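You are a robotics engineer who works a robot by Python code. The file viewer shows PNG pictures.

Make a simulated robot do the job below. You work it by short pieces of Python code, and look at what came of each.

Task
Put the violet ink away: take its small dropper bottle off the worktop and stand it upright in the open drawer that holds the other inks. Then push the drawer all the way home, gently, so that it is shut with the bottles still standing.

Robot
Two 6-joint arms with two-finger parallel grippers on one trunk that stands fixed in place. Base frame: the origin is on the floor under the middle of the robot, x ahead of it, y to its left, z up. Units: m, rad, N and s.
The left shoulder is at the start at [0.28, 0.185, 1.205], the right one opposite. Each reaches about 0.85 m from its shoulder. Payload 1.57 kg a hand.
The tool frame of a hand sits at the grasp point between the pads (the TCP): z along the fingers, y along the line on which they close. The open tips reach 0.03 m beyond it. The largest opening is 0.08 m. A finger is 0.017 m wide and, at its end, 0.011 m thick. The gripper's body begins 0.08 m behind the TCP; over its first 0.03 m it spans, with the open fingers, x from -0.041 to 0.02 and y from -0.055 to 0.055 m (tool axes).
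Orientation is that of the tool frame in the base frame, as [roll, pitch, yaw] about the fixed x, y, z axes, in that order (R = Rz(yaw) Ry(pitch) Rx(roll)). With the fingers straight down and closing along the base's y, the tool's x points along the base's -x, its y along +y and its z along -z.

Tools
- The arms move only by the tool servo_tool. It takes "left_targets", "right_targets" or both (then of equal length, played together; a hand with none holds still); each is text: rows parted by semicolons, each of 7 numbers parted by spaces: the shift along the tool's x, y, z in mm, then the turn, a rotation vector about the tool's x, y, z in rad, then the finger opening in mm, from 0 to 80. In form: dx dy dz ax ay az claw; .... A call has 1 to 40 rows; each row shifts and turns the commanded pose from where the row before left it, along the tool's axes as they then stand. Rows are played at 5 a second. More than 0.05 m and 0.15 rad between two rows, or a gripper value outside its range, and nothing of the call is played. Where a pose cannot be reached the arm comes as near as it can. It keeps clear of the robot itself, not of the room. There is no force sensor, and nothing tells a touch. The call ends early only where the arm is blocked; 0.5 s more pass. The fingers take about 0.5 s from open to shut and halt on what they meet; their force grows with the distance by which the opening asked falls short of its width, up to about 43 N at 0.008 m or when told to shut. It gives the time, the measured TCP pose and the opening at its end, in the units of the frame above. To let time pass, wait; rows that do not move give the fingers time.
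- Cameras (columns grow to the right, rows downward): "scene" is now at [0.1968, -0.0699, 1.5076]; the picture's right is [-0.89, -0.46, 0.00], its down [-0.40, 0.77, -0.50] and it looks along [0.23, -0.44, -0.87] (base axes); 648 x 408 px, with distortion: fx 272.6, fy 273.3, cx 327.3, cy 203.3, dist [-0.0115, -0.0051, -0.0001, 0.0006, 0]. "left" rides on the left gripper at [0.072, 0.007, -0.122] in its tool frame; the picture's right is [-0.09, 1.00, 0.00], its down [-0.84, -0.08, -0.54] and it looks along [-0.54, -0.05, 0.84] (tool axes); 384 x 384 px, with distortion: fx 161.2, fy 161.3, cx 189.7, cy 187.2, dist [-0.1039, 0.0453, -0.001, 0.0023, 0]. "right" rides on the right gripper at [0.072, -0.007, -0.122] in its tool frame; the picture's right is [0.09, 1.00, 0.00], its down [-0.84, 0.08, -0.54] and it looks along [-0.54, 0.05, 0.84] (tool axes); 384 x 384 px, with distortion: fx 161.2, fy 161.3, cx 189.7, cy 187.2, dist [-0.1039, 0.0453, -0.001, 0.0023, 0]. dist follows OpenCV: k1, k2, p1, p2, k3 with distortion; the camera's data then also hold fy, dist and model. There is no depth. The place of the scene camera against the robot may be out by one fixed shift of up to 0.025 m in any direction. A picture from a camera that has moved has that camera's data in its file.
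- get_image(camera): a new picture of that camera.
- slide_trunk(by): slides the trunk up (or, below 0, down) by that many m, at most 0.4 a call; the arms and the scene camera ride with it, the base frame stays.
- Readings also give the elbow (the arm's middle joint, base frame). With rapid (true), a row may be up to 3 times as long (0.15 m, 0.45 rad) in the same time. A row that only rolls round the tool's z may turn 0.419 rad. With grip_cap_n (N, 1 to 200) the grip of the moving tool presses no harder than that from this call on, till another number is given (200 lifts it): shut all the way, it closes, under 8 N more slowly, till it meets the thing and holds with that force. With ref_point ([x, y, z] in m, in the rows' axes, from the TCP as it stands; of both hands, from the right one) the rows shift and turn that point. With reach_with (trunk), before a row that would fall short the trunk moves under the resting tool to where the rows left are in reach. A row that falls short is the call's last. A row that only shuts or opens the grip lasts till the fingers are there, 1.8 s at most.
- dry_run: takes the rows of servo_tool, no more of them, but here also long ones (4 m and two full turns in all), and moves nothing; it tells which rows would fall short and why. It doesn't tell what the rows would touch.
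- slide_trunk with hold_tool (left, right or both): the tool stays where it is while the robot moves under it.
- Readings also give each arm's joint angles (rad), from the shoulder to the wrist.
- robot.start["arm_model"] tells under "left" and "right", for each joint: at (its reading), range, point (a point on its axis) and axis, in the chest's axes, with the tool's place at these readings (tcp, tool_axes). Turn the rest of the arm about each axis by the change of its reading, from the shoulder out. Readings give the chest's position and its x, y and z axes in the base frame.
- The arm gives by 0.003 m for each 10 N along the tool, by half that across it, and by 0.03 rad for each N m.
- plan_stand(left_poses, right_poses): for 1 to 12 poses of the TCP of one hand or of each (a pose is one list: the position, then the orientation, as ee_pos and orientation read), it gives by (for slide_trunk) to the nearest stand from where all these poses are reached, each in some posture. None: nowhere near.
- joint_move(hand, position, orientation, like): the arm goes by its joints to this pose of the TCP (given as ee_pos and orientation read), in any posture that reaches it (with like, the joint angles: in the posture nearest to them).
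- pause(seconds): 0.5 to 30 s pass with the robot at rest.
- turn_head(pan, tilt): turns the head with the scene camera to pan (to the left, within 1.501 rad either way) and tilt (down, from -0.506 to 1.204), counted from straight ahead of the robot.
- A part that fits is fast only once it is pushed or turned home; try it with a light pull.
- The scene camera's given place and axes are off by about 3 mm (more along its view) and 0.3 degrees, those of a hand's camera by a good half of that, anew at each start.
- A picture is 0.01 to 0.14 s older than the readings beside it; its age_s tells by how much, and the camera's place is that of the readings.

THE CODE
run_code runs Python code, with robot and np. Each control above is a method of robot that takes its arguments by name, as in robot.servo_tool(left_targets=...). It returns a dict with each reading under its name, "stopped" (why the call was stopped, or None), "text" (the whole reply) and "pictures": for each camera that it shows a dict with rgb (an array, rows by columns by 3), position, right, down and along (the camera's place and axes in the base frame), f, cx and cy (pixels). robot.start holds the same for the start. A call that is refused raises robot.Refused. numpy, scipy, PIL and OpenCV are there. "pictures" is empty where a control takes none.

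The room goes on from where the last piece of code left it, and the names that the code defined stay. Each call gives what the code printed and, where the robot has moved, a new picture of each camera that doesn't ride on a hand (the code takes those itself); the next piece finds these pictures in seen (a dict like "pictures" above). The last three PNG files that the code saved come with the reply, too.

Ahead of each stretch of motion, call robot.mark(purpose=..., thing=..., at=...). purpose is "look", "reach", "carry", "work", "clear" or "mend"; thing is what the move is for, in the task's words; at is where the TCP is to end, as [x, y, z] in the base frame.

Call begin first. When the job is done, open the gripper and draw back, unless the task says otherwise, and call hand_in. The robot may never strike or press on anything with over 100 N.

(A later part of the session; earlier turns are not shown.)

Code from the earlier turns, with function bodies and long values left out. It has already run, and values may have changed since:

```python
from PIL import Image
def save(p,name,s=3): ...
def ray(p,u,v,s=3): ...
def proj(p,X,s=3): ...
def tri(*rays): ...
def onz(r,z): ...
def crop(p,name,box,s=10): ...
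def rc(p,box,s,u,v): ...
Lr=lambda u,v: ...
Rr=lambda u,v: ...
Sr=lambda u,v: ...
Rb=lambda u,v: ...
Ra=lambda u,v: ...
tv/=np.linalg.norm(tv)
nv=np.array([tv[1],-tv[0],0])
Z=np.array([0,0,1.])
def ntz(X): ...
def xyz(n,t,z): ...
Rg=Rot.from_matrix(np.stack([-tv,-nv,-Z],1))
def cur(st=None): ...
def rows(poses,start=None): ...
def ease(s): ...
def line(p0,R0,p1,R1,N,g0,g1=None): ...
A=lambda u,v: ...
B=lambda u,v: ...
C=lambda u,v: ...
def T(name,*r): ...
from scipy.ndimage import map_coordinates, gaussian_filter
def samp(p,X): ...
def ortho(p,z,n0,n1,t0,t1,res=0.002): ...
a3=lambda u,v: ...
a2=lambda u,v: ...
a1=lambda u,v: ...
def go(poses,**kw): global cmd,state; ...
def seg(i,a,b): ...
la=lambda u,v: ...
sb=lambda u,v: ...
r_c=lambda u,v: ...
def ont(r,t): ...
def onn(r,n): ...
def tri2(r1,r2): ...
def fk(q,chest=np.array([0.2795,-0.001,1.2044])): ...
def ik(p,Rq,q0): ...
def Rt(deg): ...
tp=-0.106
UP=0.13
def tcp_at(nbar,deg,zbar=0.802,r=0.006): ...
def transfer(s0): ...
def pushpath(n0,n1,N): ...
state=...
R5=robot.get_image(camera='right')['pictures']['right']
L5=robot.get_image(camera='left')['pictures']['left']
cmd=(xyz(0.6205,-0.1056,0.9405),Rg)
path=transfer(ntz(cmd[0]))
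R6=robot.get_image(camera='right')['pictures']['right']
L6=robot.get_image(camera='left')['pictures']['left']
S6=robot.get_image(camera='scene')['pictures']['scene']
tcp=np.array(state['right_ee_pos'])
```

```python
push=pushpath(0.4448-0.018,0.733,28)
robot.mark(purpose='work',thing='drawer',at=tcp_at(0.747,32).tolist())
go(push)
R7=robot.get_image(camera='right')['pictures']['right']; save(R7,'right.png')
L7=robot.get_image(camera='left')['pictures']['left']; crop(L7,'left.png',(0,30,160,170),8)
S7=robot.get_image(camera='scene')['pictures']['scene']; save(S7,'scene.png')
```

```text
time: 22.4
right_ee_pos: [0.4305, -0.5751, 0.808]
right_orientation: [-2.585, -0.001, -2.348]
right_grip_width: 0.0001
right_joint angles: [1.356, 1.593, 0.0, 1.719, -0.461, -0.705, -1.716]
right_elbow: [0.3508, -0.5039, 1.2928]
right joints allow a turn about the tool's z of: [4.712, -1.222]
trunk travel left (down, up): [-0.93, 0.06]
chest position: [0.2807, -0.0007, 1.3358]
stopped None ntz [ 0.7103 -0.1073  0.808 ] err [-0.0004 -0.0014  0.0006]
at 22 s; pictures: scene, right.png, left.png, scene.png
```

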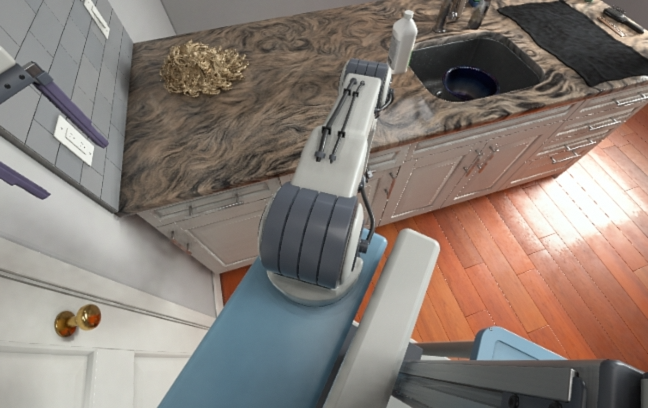

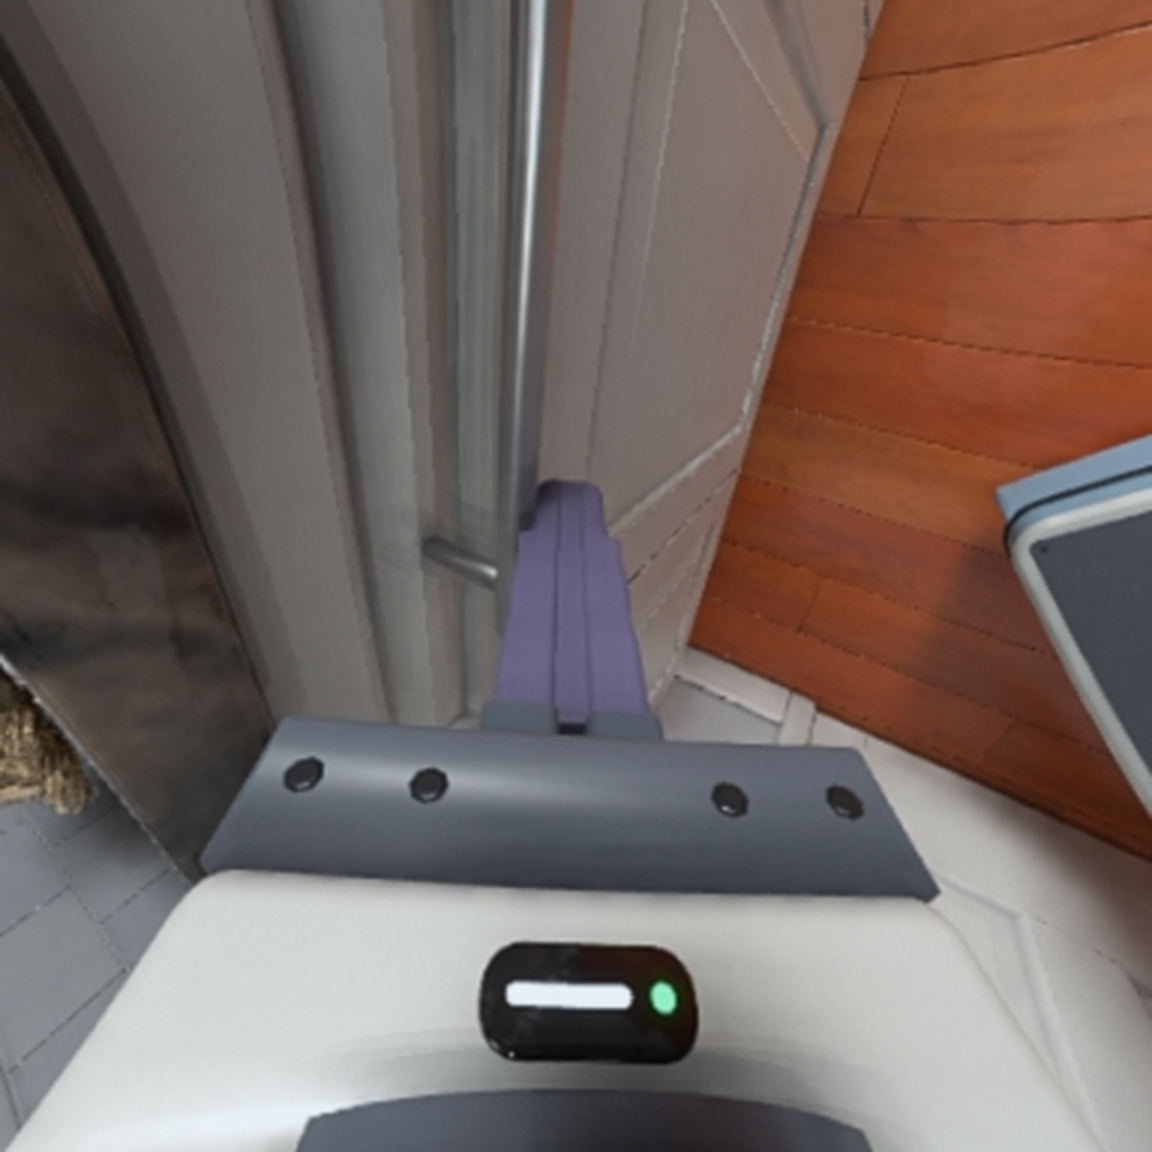

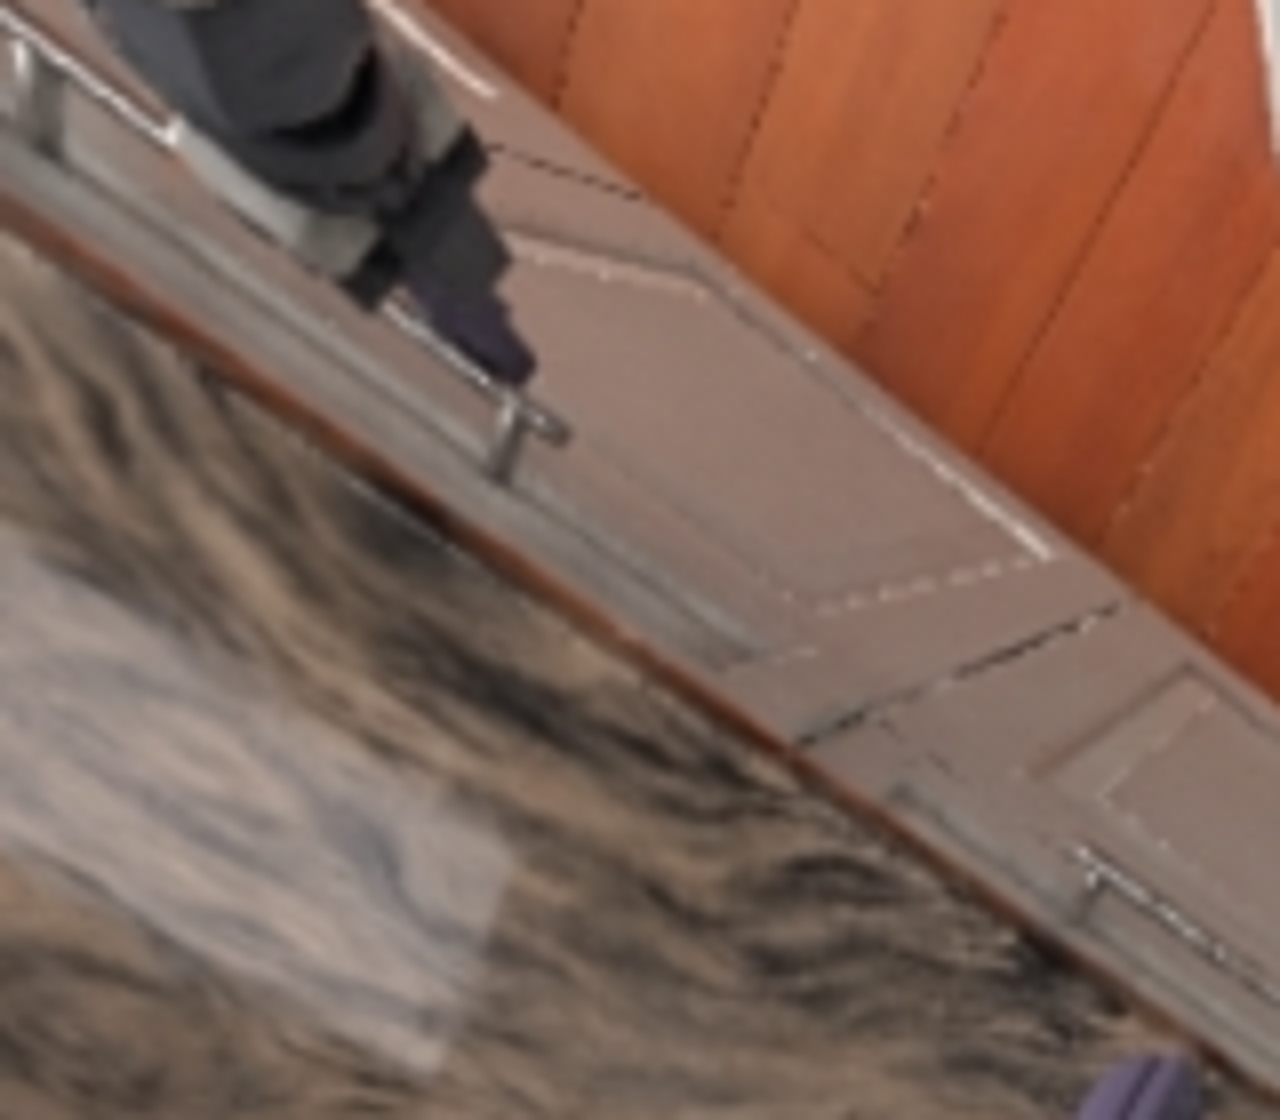

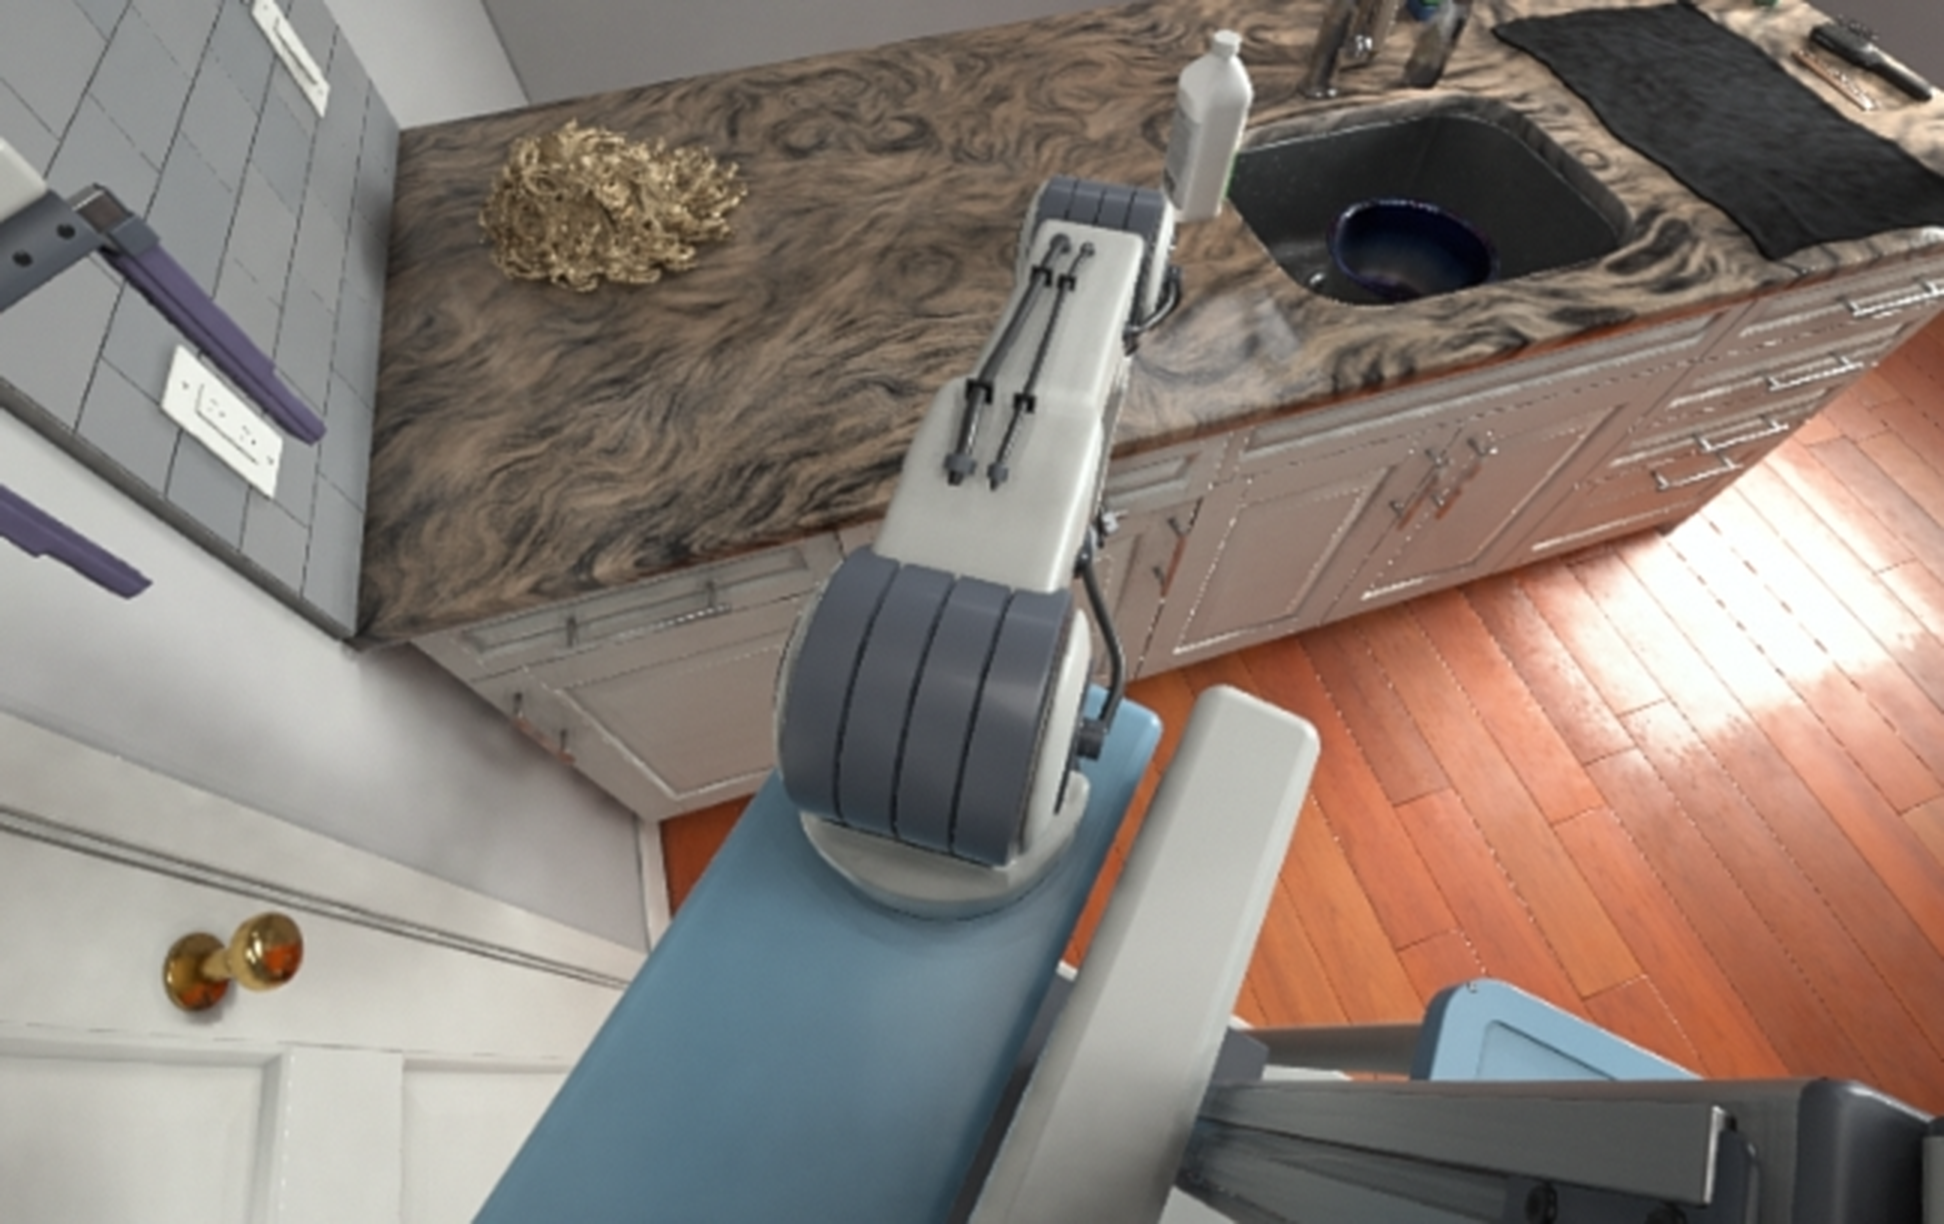

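```python
l7=lambda u,v: rc(L7,(0,30),8,u,v)
for nm,pts in [('own post base',[(497,478)]),('nb post base',[(1082,918)]),('own bar',[(560,430),(520,402),(100,85)]),('nb bar',[(1078,852),(1105,872),(1220,952)]),('own recess',[(715,668)]),('nb recess',[(900,795)])]:
    print(nm,[ntz(onz(l7(*p),0.802)) for p in pts])
print('R post base now',ntz(onz(ray(R7,430,548),0.802)),'before',ntz(onz(ray(R6,353,573),0.802)))
print('R front top edge',[ntz(onz(ray(R7,u,v),0.878)) for u,v in [(30,0),(160,300),(230,540)]])
crop(L7,'a.png',(70,90,160,160),13)
crop(S7,'b.png',(360,125,440,195),13)
```

```text
own post base [array([ 0.769 , -0.0936,  0.802 ])]
nb post base [array([0.7815, 0.2439, 0.802 ])]
own bar [array([ 0.7294, -0.0755,  0.802 ]), array([ 0.7301, -0.0936,  0.802 ]), array([ 0.73  , -0.2403,  0.802 ])]
nb bar [array([0.7502, 0.2236, 0.802 ]), array([0.7505, 0.2411, 0.802 ]), array([0.7494, 0.3162, 0.802 ])]
own recess [array([0.7851, 0.0233, 0.802 ])]
nb recess [array([0.7838, 0.1306, 0.802 ])]
R post base now [ 0.7745 -0.0773  0.802 ] before [ 0.4845 -0.0758  0.802 ]
R front top edge [array([ 0.7501, -0.1968,  0.878 ]), array([ 0.7503, -0.1689,  0.878 ]), array([ 0.7535, -0.1231,  0.878 ])]
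at 22 s; pictures: a.png, b.png
```

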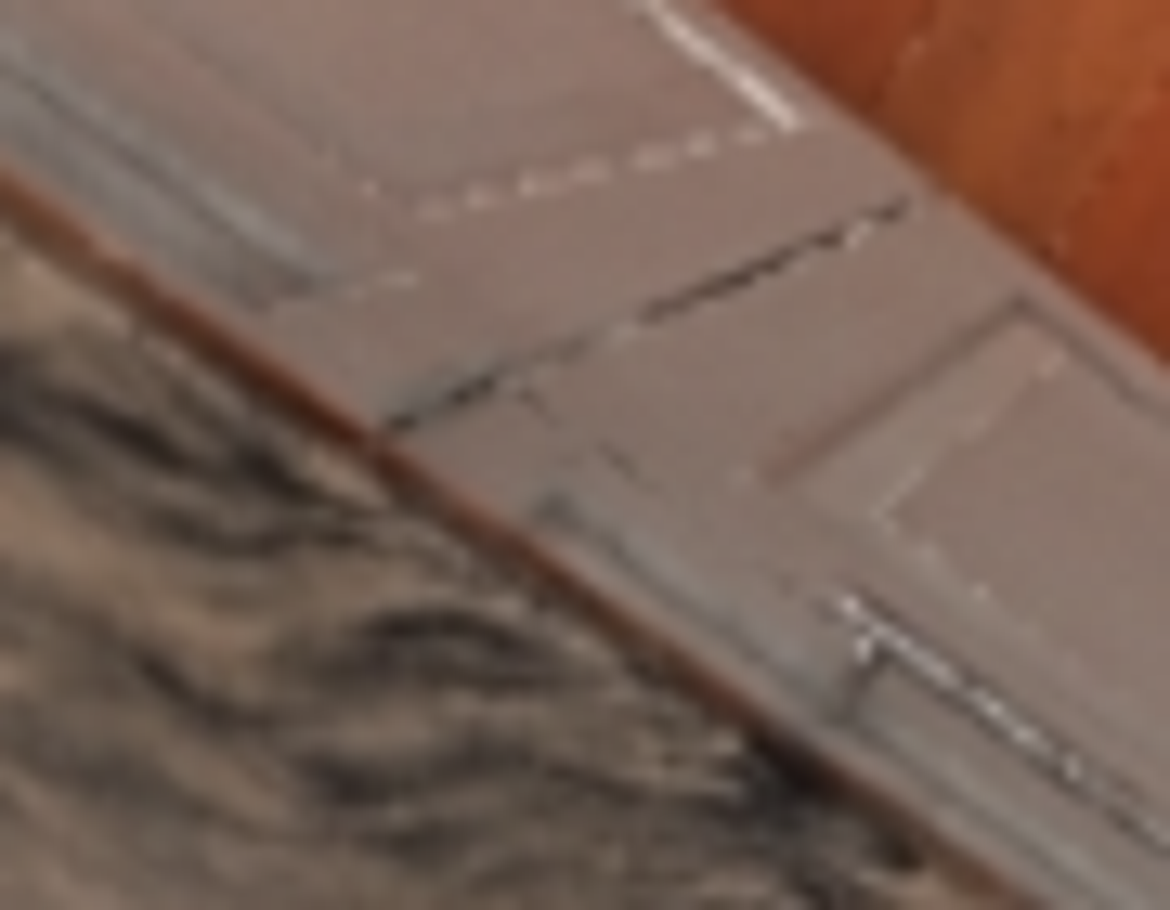

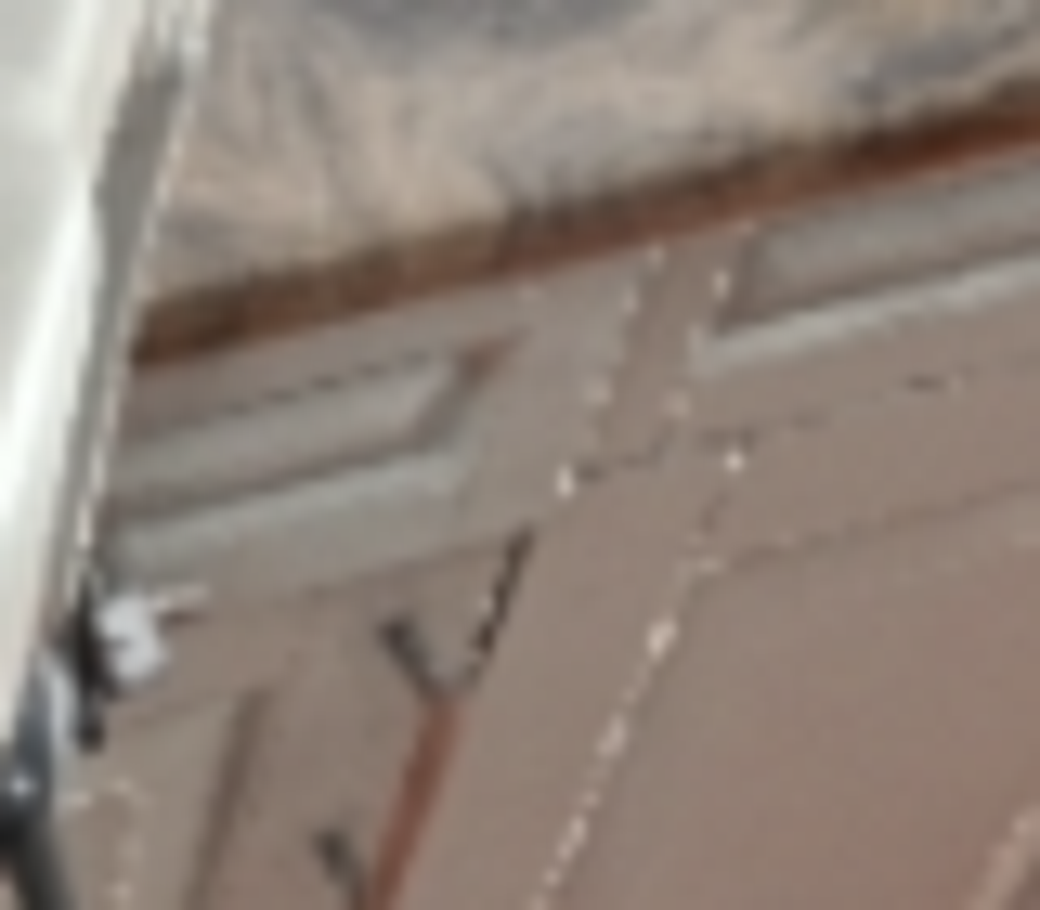

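```python
robot.mark(purpose='work',thing='drawer',at=tcp_at(0.748,32).tolist())
go(pushpath(0.733,0.748,6))
R8=robot.get_image(camera='right')['pictures']['right']; save(R8,'right.png')
L8=robot.get_image(camera='left')['pictures']['left']; crop(L8,'left.png',(0,30,160,170),8)
S8=robot.get_image(camera='scene')['pictures']['scene']; crop(S8,'b.png',(360,125,440,195),13)
```

```text
time: 23.8
right_ee_pos: [0.4411, -0.5826, 0.8092]
right_orientation: [-2.585, -0.002, -2.348]
right_grip_width: 0.0001
right_joint angles: [1.332, 1.59, 0.0, 1.684, -0.461, -0.672, -1.684]
right_elbow: [0.3587, -0.502, 1.2951]
right joints allow a turn about the tool's z of: [4.712, -1.222]
trunk travel left (down, up): [-0.93, 0.06]
chest position: [0.2806, -0.0005, 1.3358]
stopped None ntz [ 0.7231 -0.1052  0.8092] err [-0.0004  0.0016  0.0018]
at 24 s; pictures: scene, right.png, left.png, b.png
```

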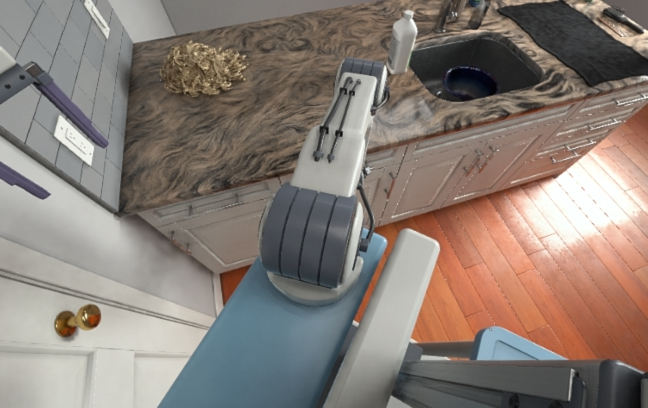

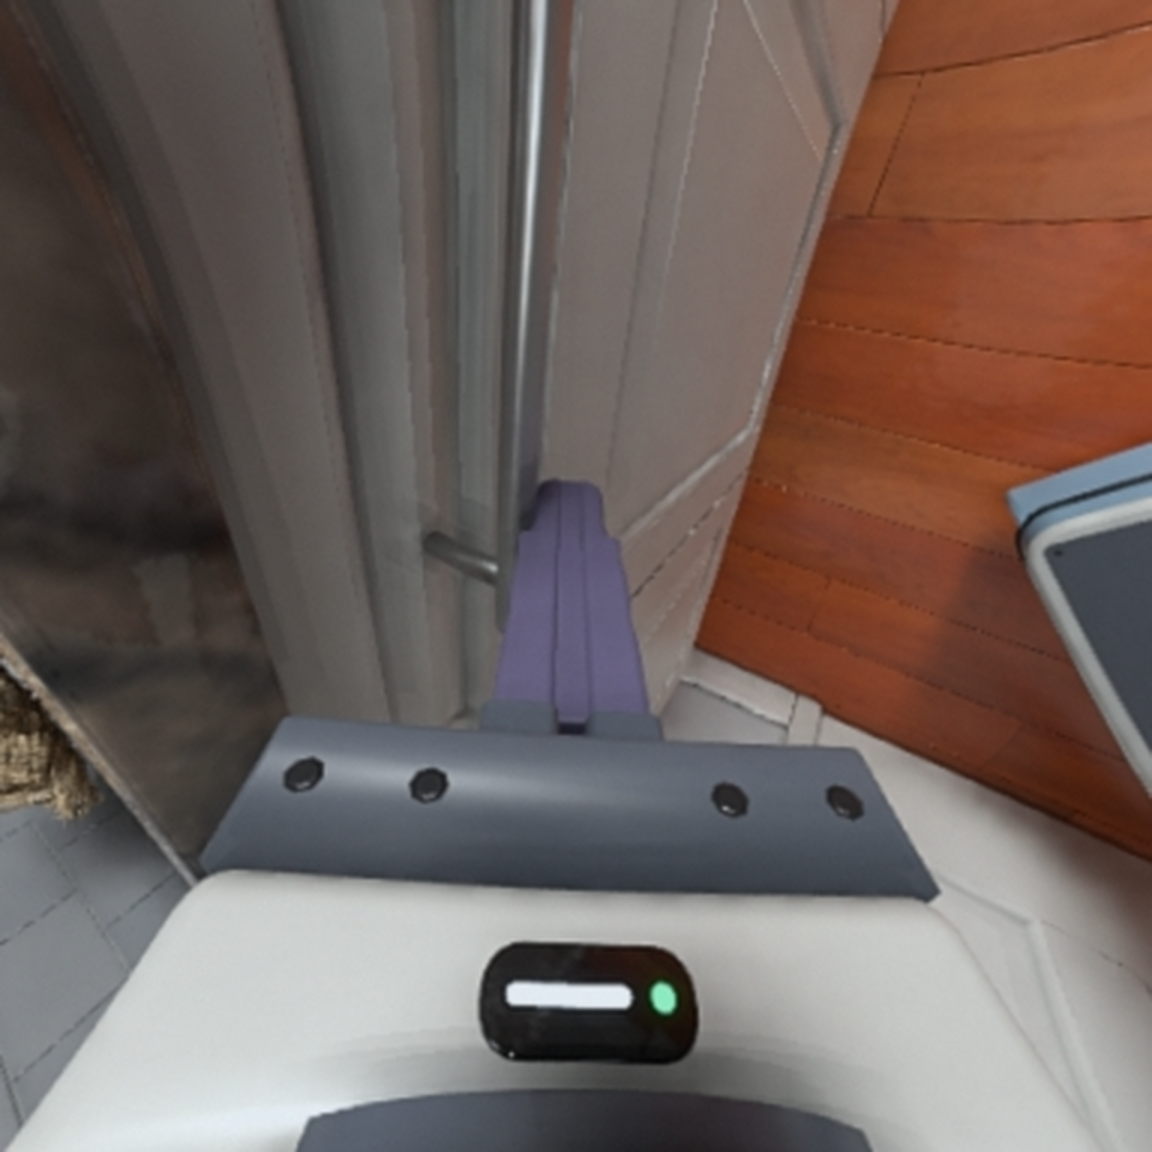

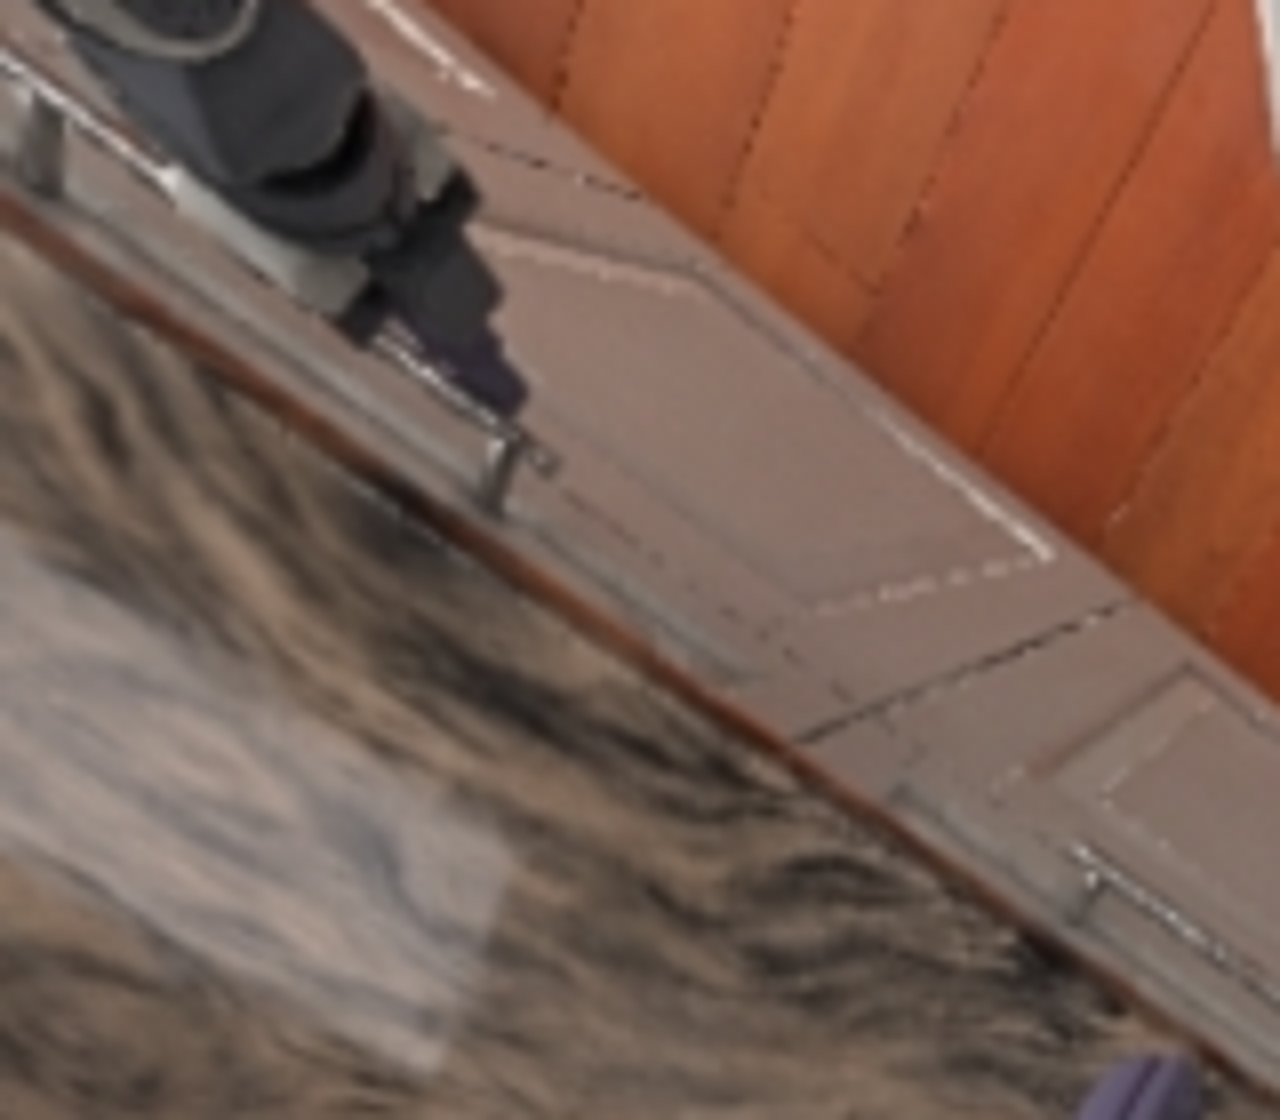

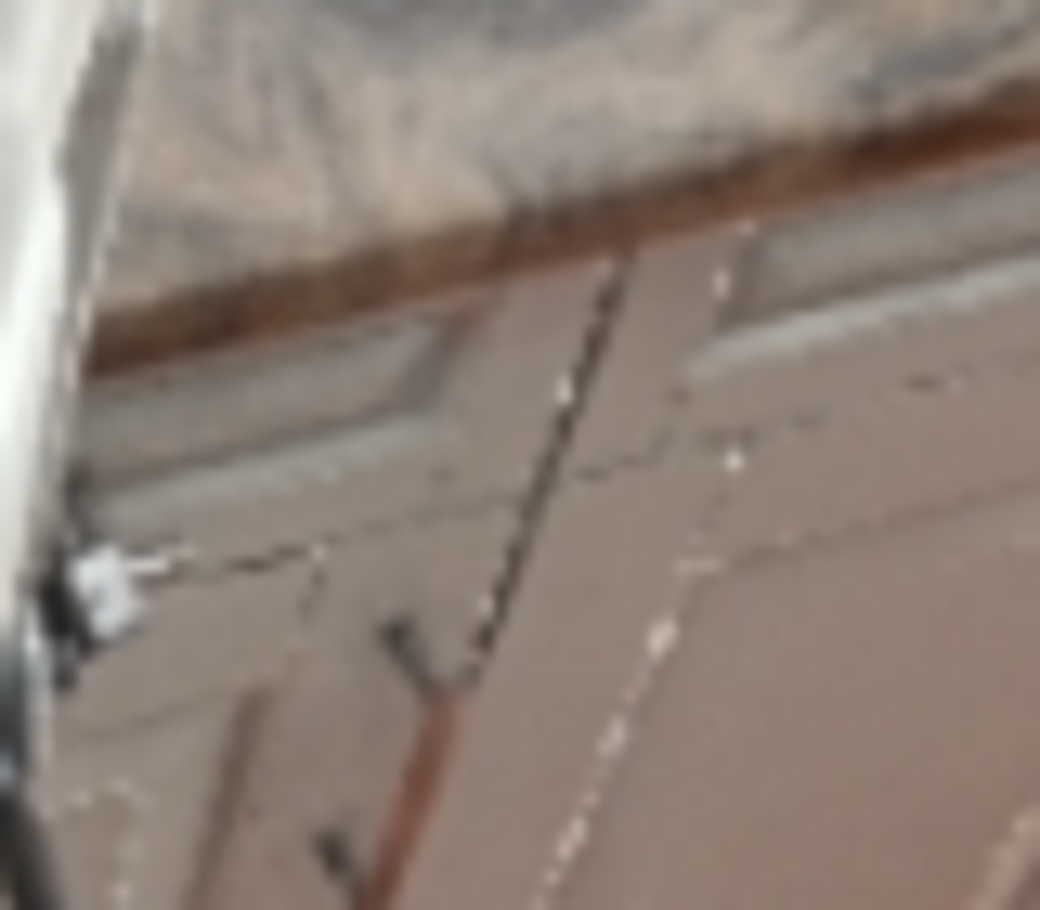

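```python
def ortho_front(p,n,t0,t1,z0,z1,res=0.001):
    zz,tt=np.meshgrid(np.arange(z1,z0,-res),np.arange(t1,t0,-res),indexing='ij')
    X=n*nv+tt[...,None]*tv+zz[...,None]*Z
    return samp(p,X.reshape(-1,3)).reshape(zz.shape)
def hp(a): return gaussian_filter(a,1.5)-gaussian_filter(a,8)
def shift(pa,pb,z,box,rng):
    a=hp(ortho(pa,z,*box,res=0.001)); best=[]
    for d in rng:
        b=hp(ortho(pb,z,box[0]+d,box[1]+d-1e-6,box[2],box[3],res=0.001))[:a.shape[0]]
        best.append(np.corrcoef(a[:b.shape[0]].ravel(),b.ravel())[0,1])
    return round(float(rng[int(np.argmax(best))]),4),round(max(best),3)
rng=np.arange(-0.005,0.025,0.0005)
print('drawer moved (left cam)',shift(L7,L8,0.802,(0.722,0.775,-0.10,-0.06),rng), shift(L7,L8,0.802,(0.715,0.775,-0.28,-0.22),rng))
print('static ref (left cam)',shift(L7,L8,0.802,(0.735,0.79,0.21,0.3),rng))
print('drawer moved (right cam)',shift(R7,R8,0.802,(0.745,0.79,-0.095,-0.06),rng))
l8=lambda u,v: rc(L8,(0,30),8,u,v)
print('own post base',ntz(onz(l8(488,510),0.802)),'nb',ntz(onz(l8(1082,918),0.802)))
# door under the drawer from the two right-camera views
for n in np.arange(0.775,0.80,0.002):
    a=hp(ortho_front(R8,n,-0.2,0.1,0.25,0.70,0.002)); b=hp(ortho_front(L8,n,-0.2,0.1,0.25,0.70,0.002))
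    print(round(n,3),round(np.corrcoef(a.ravel(),b.ravel())[0,1],2),end=' | ')
im=np.vstack([ortho_front(p,0.785,-0.5,0.4,0.62,0.88) for p in (L7,L8,S8)])
Image.fromarray(np.clip((im-60)*2.2,0,255).astype(np.uint8)).resize((1350,1170)).save('a.png')
```

```text
drawer moved (left cam) (0.015, np.float64(0.811)) (0.015, np.float64(0.926))
static ref (left cam) (-0.0, np.float64(0.946))
drawer moved (right cam) (0.0145, np.float64(0.958))
own post base [ 0.7859 -0.0935  0.802 ] nb [0.7814 0.2438 0.802 ]
0.775 -0.1 | 0.777 -0.15 | 0.779 -0.16 | 0.781 -0.03 | 0.783 0.17 | 0.785 0.27 | 0.787 0.23 | 0.789 0.09 | 0.791 -0.05 | 0.793 -0.13 | 0.795 -0.14 | 0.797 -0.1 | 0.799 -0.07 |
at 24 s; pictures: a.png
```

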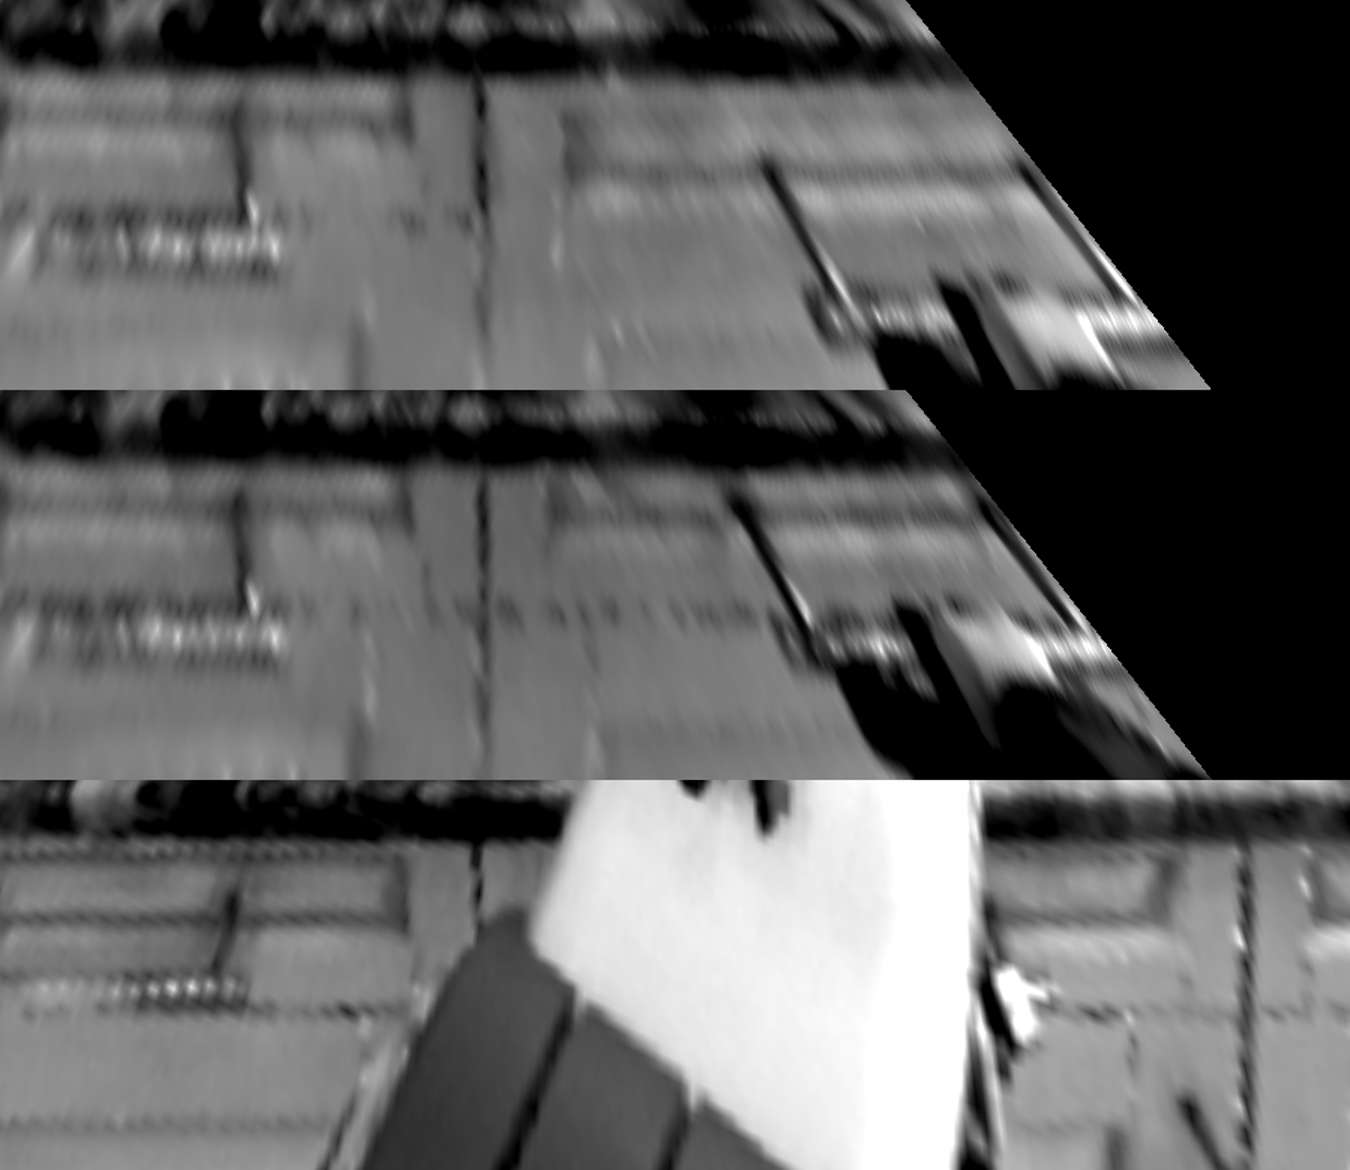

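```python
robot.mark(purpose='work',thing='drawer',at=tcp_at(0.752,32).tolist())
go(pushpath(0.748,0.752,3))
R9=robot.get_image(camera='right')['pictures']['right']
L9=robot.get_image(camera='left')['pictures']['left']
S9=robot.get_image(camera='scene')['pictures']['scene']
rng=np.arange(-0.005,0.01,0.00025)
print('drawer moved (left cam)',shift(L8,L9,0.802,(0.737,0.79,-0.10,-0.06),rng), shift(L8,L9,0.802,(0.73,0.79,-0.28,-0.22),rng))
print('static ref (left cam)',shift(L8,L9,0.802,(0.735,0.79,0.21,0.3),rng))
print('drawer moved (right cam)',shift(R8,R9,0.802,(0.76,0.805,-0.095,-0.06),rng))
im=np.vstack([ortho_front(p,0.785,-0.5,0.4,0.62,0.88) for p in (L8,L9,S9)])
Image.fromarray(np.clip((im-60)*2.2,0,255).astype(np.uint8)).resize((1350,1170)).save('a.png')
save(R9,'right.png')
```

```text
time: 24.7
right_ee_pos: [0.4415, -0.5829, 0.8087]
right_orientation: [-2.59, 0.0, -2.351]
right_grip_width: 0.0001
right_joint angles: [1.328, 1.59, 0.0, 1.679, -0.461, -0.663, -1.677]
right_elbow: [0.3581, -0.5053, 1.2933]
right joints allow a turn about the tool's z of: [4.538, -1.222]
trunk travel left (down, up): [-0.93, 0.06]
chest position: [0.2803, -0.0002, 1.3359]
stopped None ntz [ 0.7236 -0.1051  0.8087] err [-0.0029  0.0041  0.0013]
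drawer moved (left cam) (0.0, np.float64(0.987)) (0.0003, np.float64(0.986))
static ref (left cam) (0.0, np.float64(0.981))
drawer moved (right cam) (0.001, np.float64(0.992))
at 25 s; pictures: scene, a.png, right.png
```

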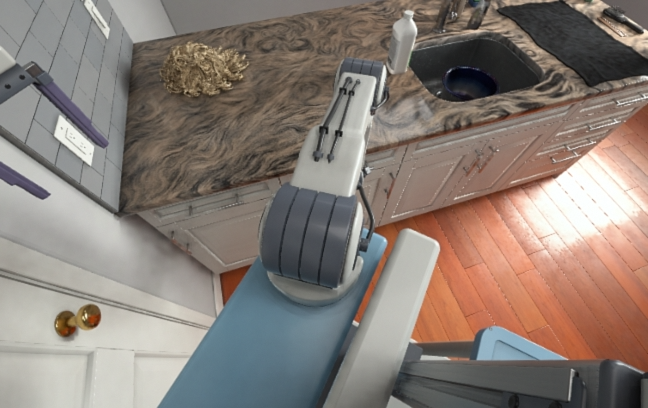

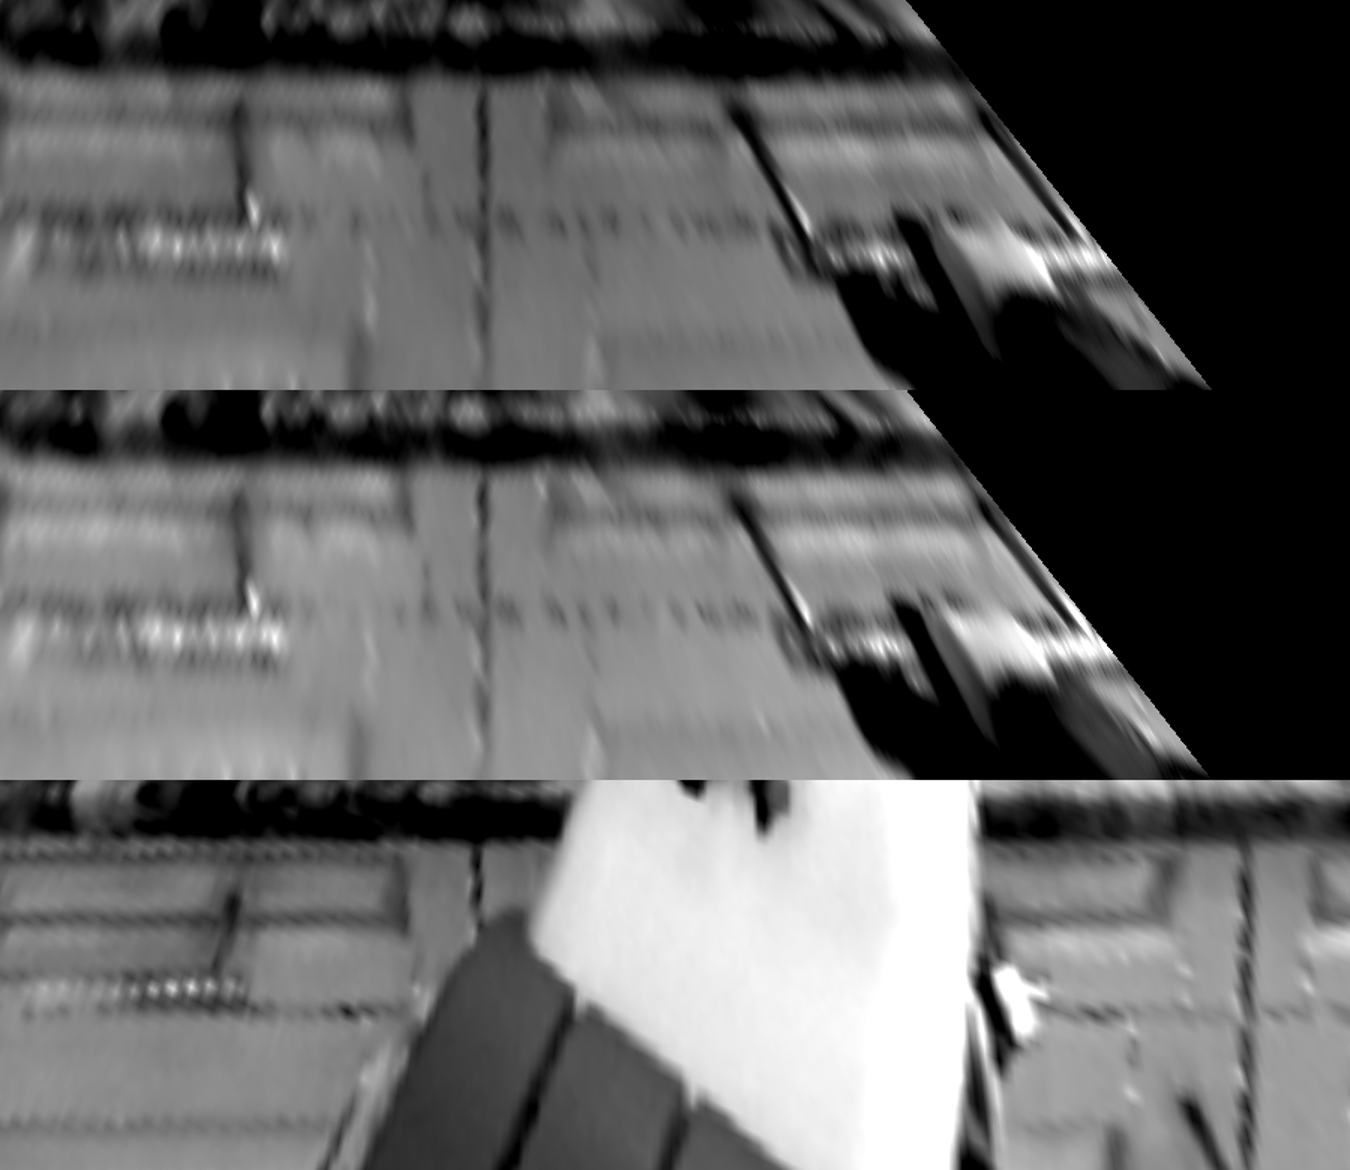

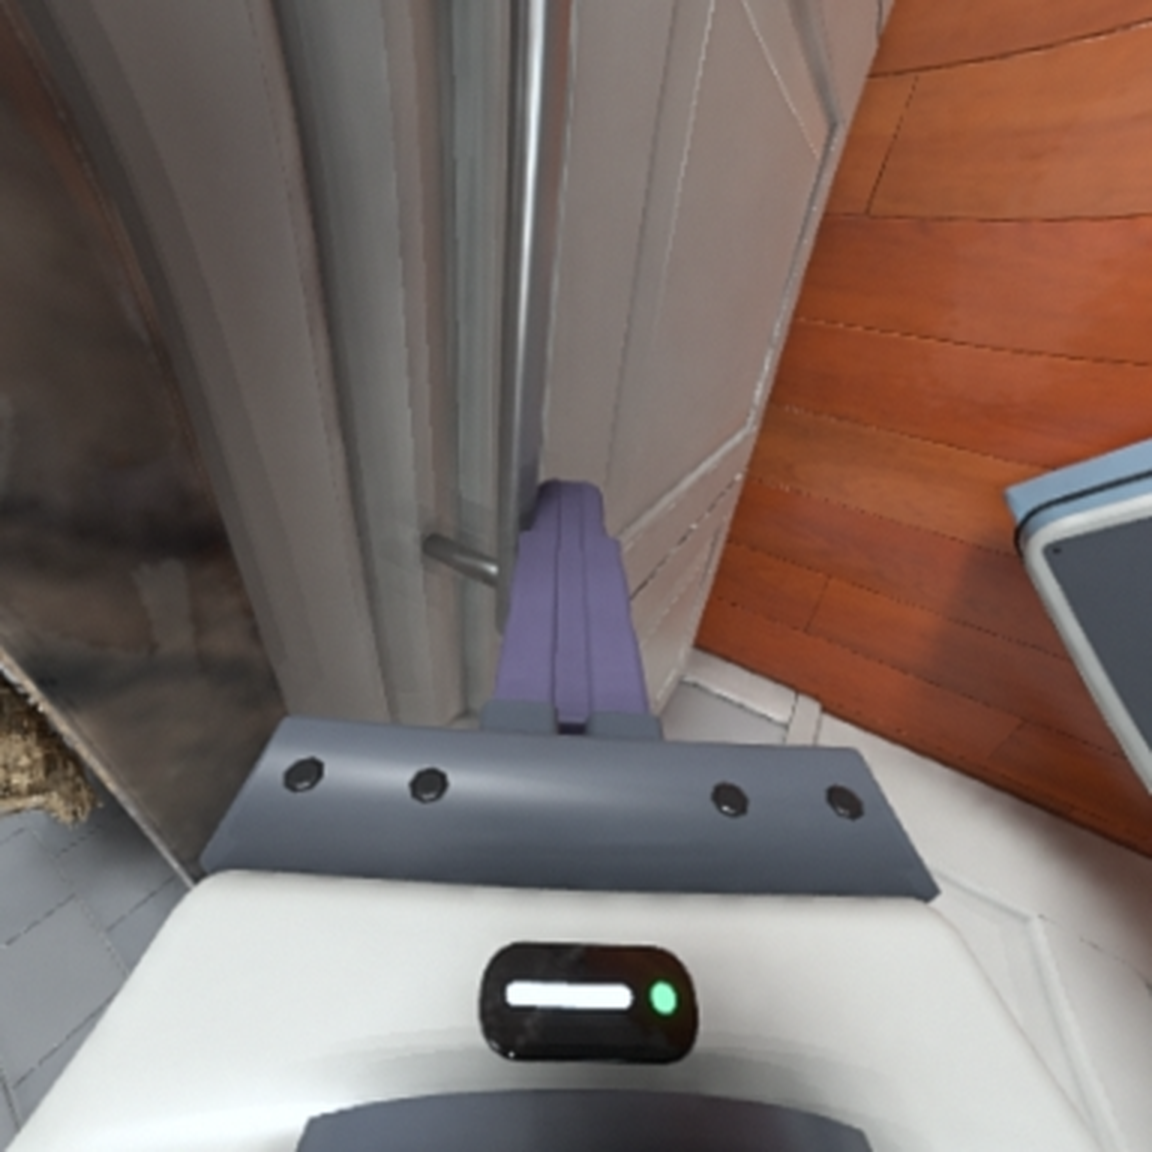

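```python
s0=ntz(cmd[0]); path=[]
for i in range(1,10):
    path.append((xyz(s0[0]+(0.59-s0[0])*seg(i,0,9),tp,s0[2]+0.09*seg(i,2,9)),Rt(32-22*seg(i,2,9)),80*seg(i,4,9)))
print(robot.dry_run(right_targets=rows(path,cmd))['text'])
robot.mark(purpose='clear',thing='drawer',at=path[-1][0].tolist())
go(path)
R10=robot.get_image(camera='right')['pictures']['right']; save(R10,'right.png')
L10=robot.get_image(camera='left')['pictures']['left']; crop(L10,'left.png',(0,30,160,170),8)
S10=robot.get_image(camera='scene')['pictures']['scene']; save(S10,'scene.png')
print('drawer moved since the stop',shift(L9,L10,0.802,(0.752,0.79,-0.10,-0.06),rng))
```

```text
every row is in reach
time: 26.9
right_ee_pos: [0.3452, -0.4894, 0.898]
right_orientation: [-2.964, -0.002, -2.35]
right_grip_width: 0.0803
right_joint angles: [1.438, 1.237, 0.0, 2.178, -0.26, -0.431, -1.986]
right_elbow: [0.3242, -0.5043, 1.4099]
right joints allow a turn about the tool's z of: [4.887, -1.047]
trunk travel left (down, up): [-0.93, 0.06]
chest position: [0.2806, -0.0005, 1.3358]
stopped None ntz [ 0.5894 -0.1061  0.898 ] err [-0.0005  0.0003  0.0006]
drawer moved since the stop (0.0005, np.float64(0.987))
at 27 s; pictures: scene, right.png, left.png, scene.png
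```

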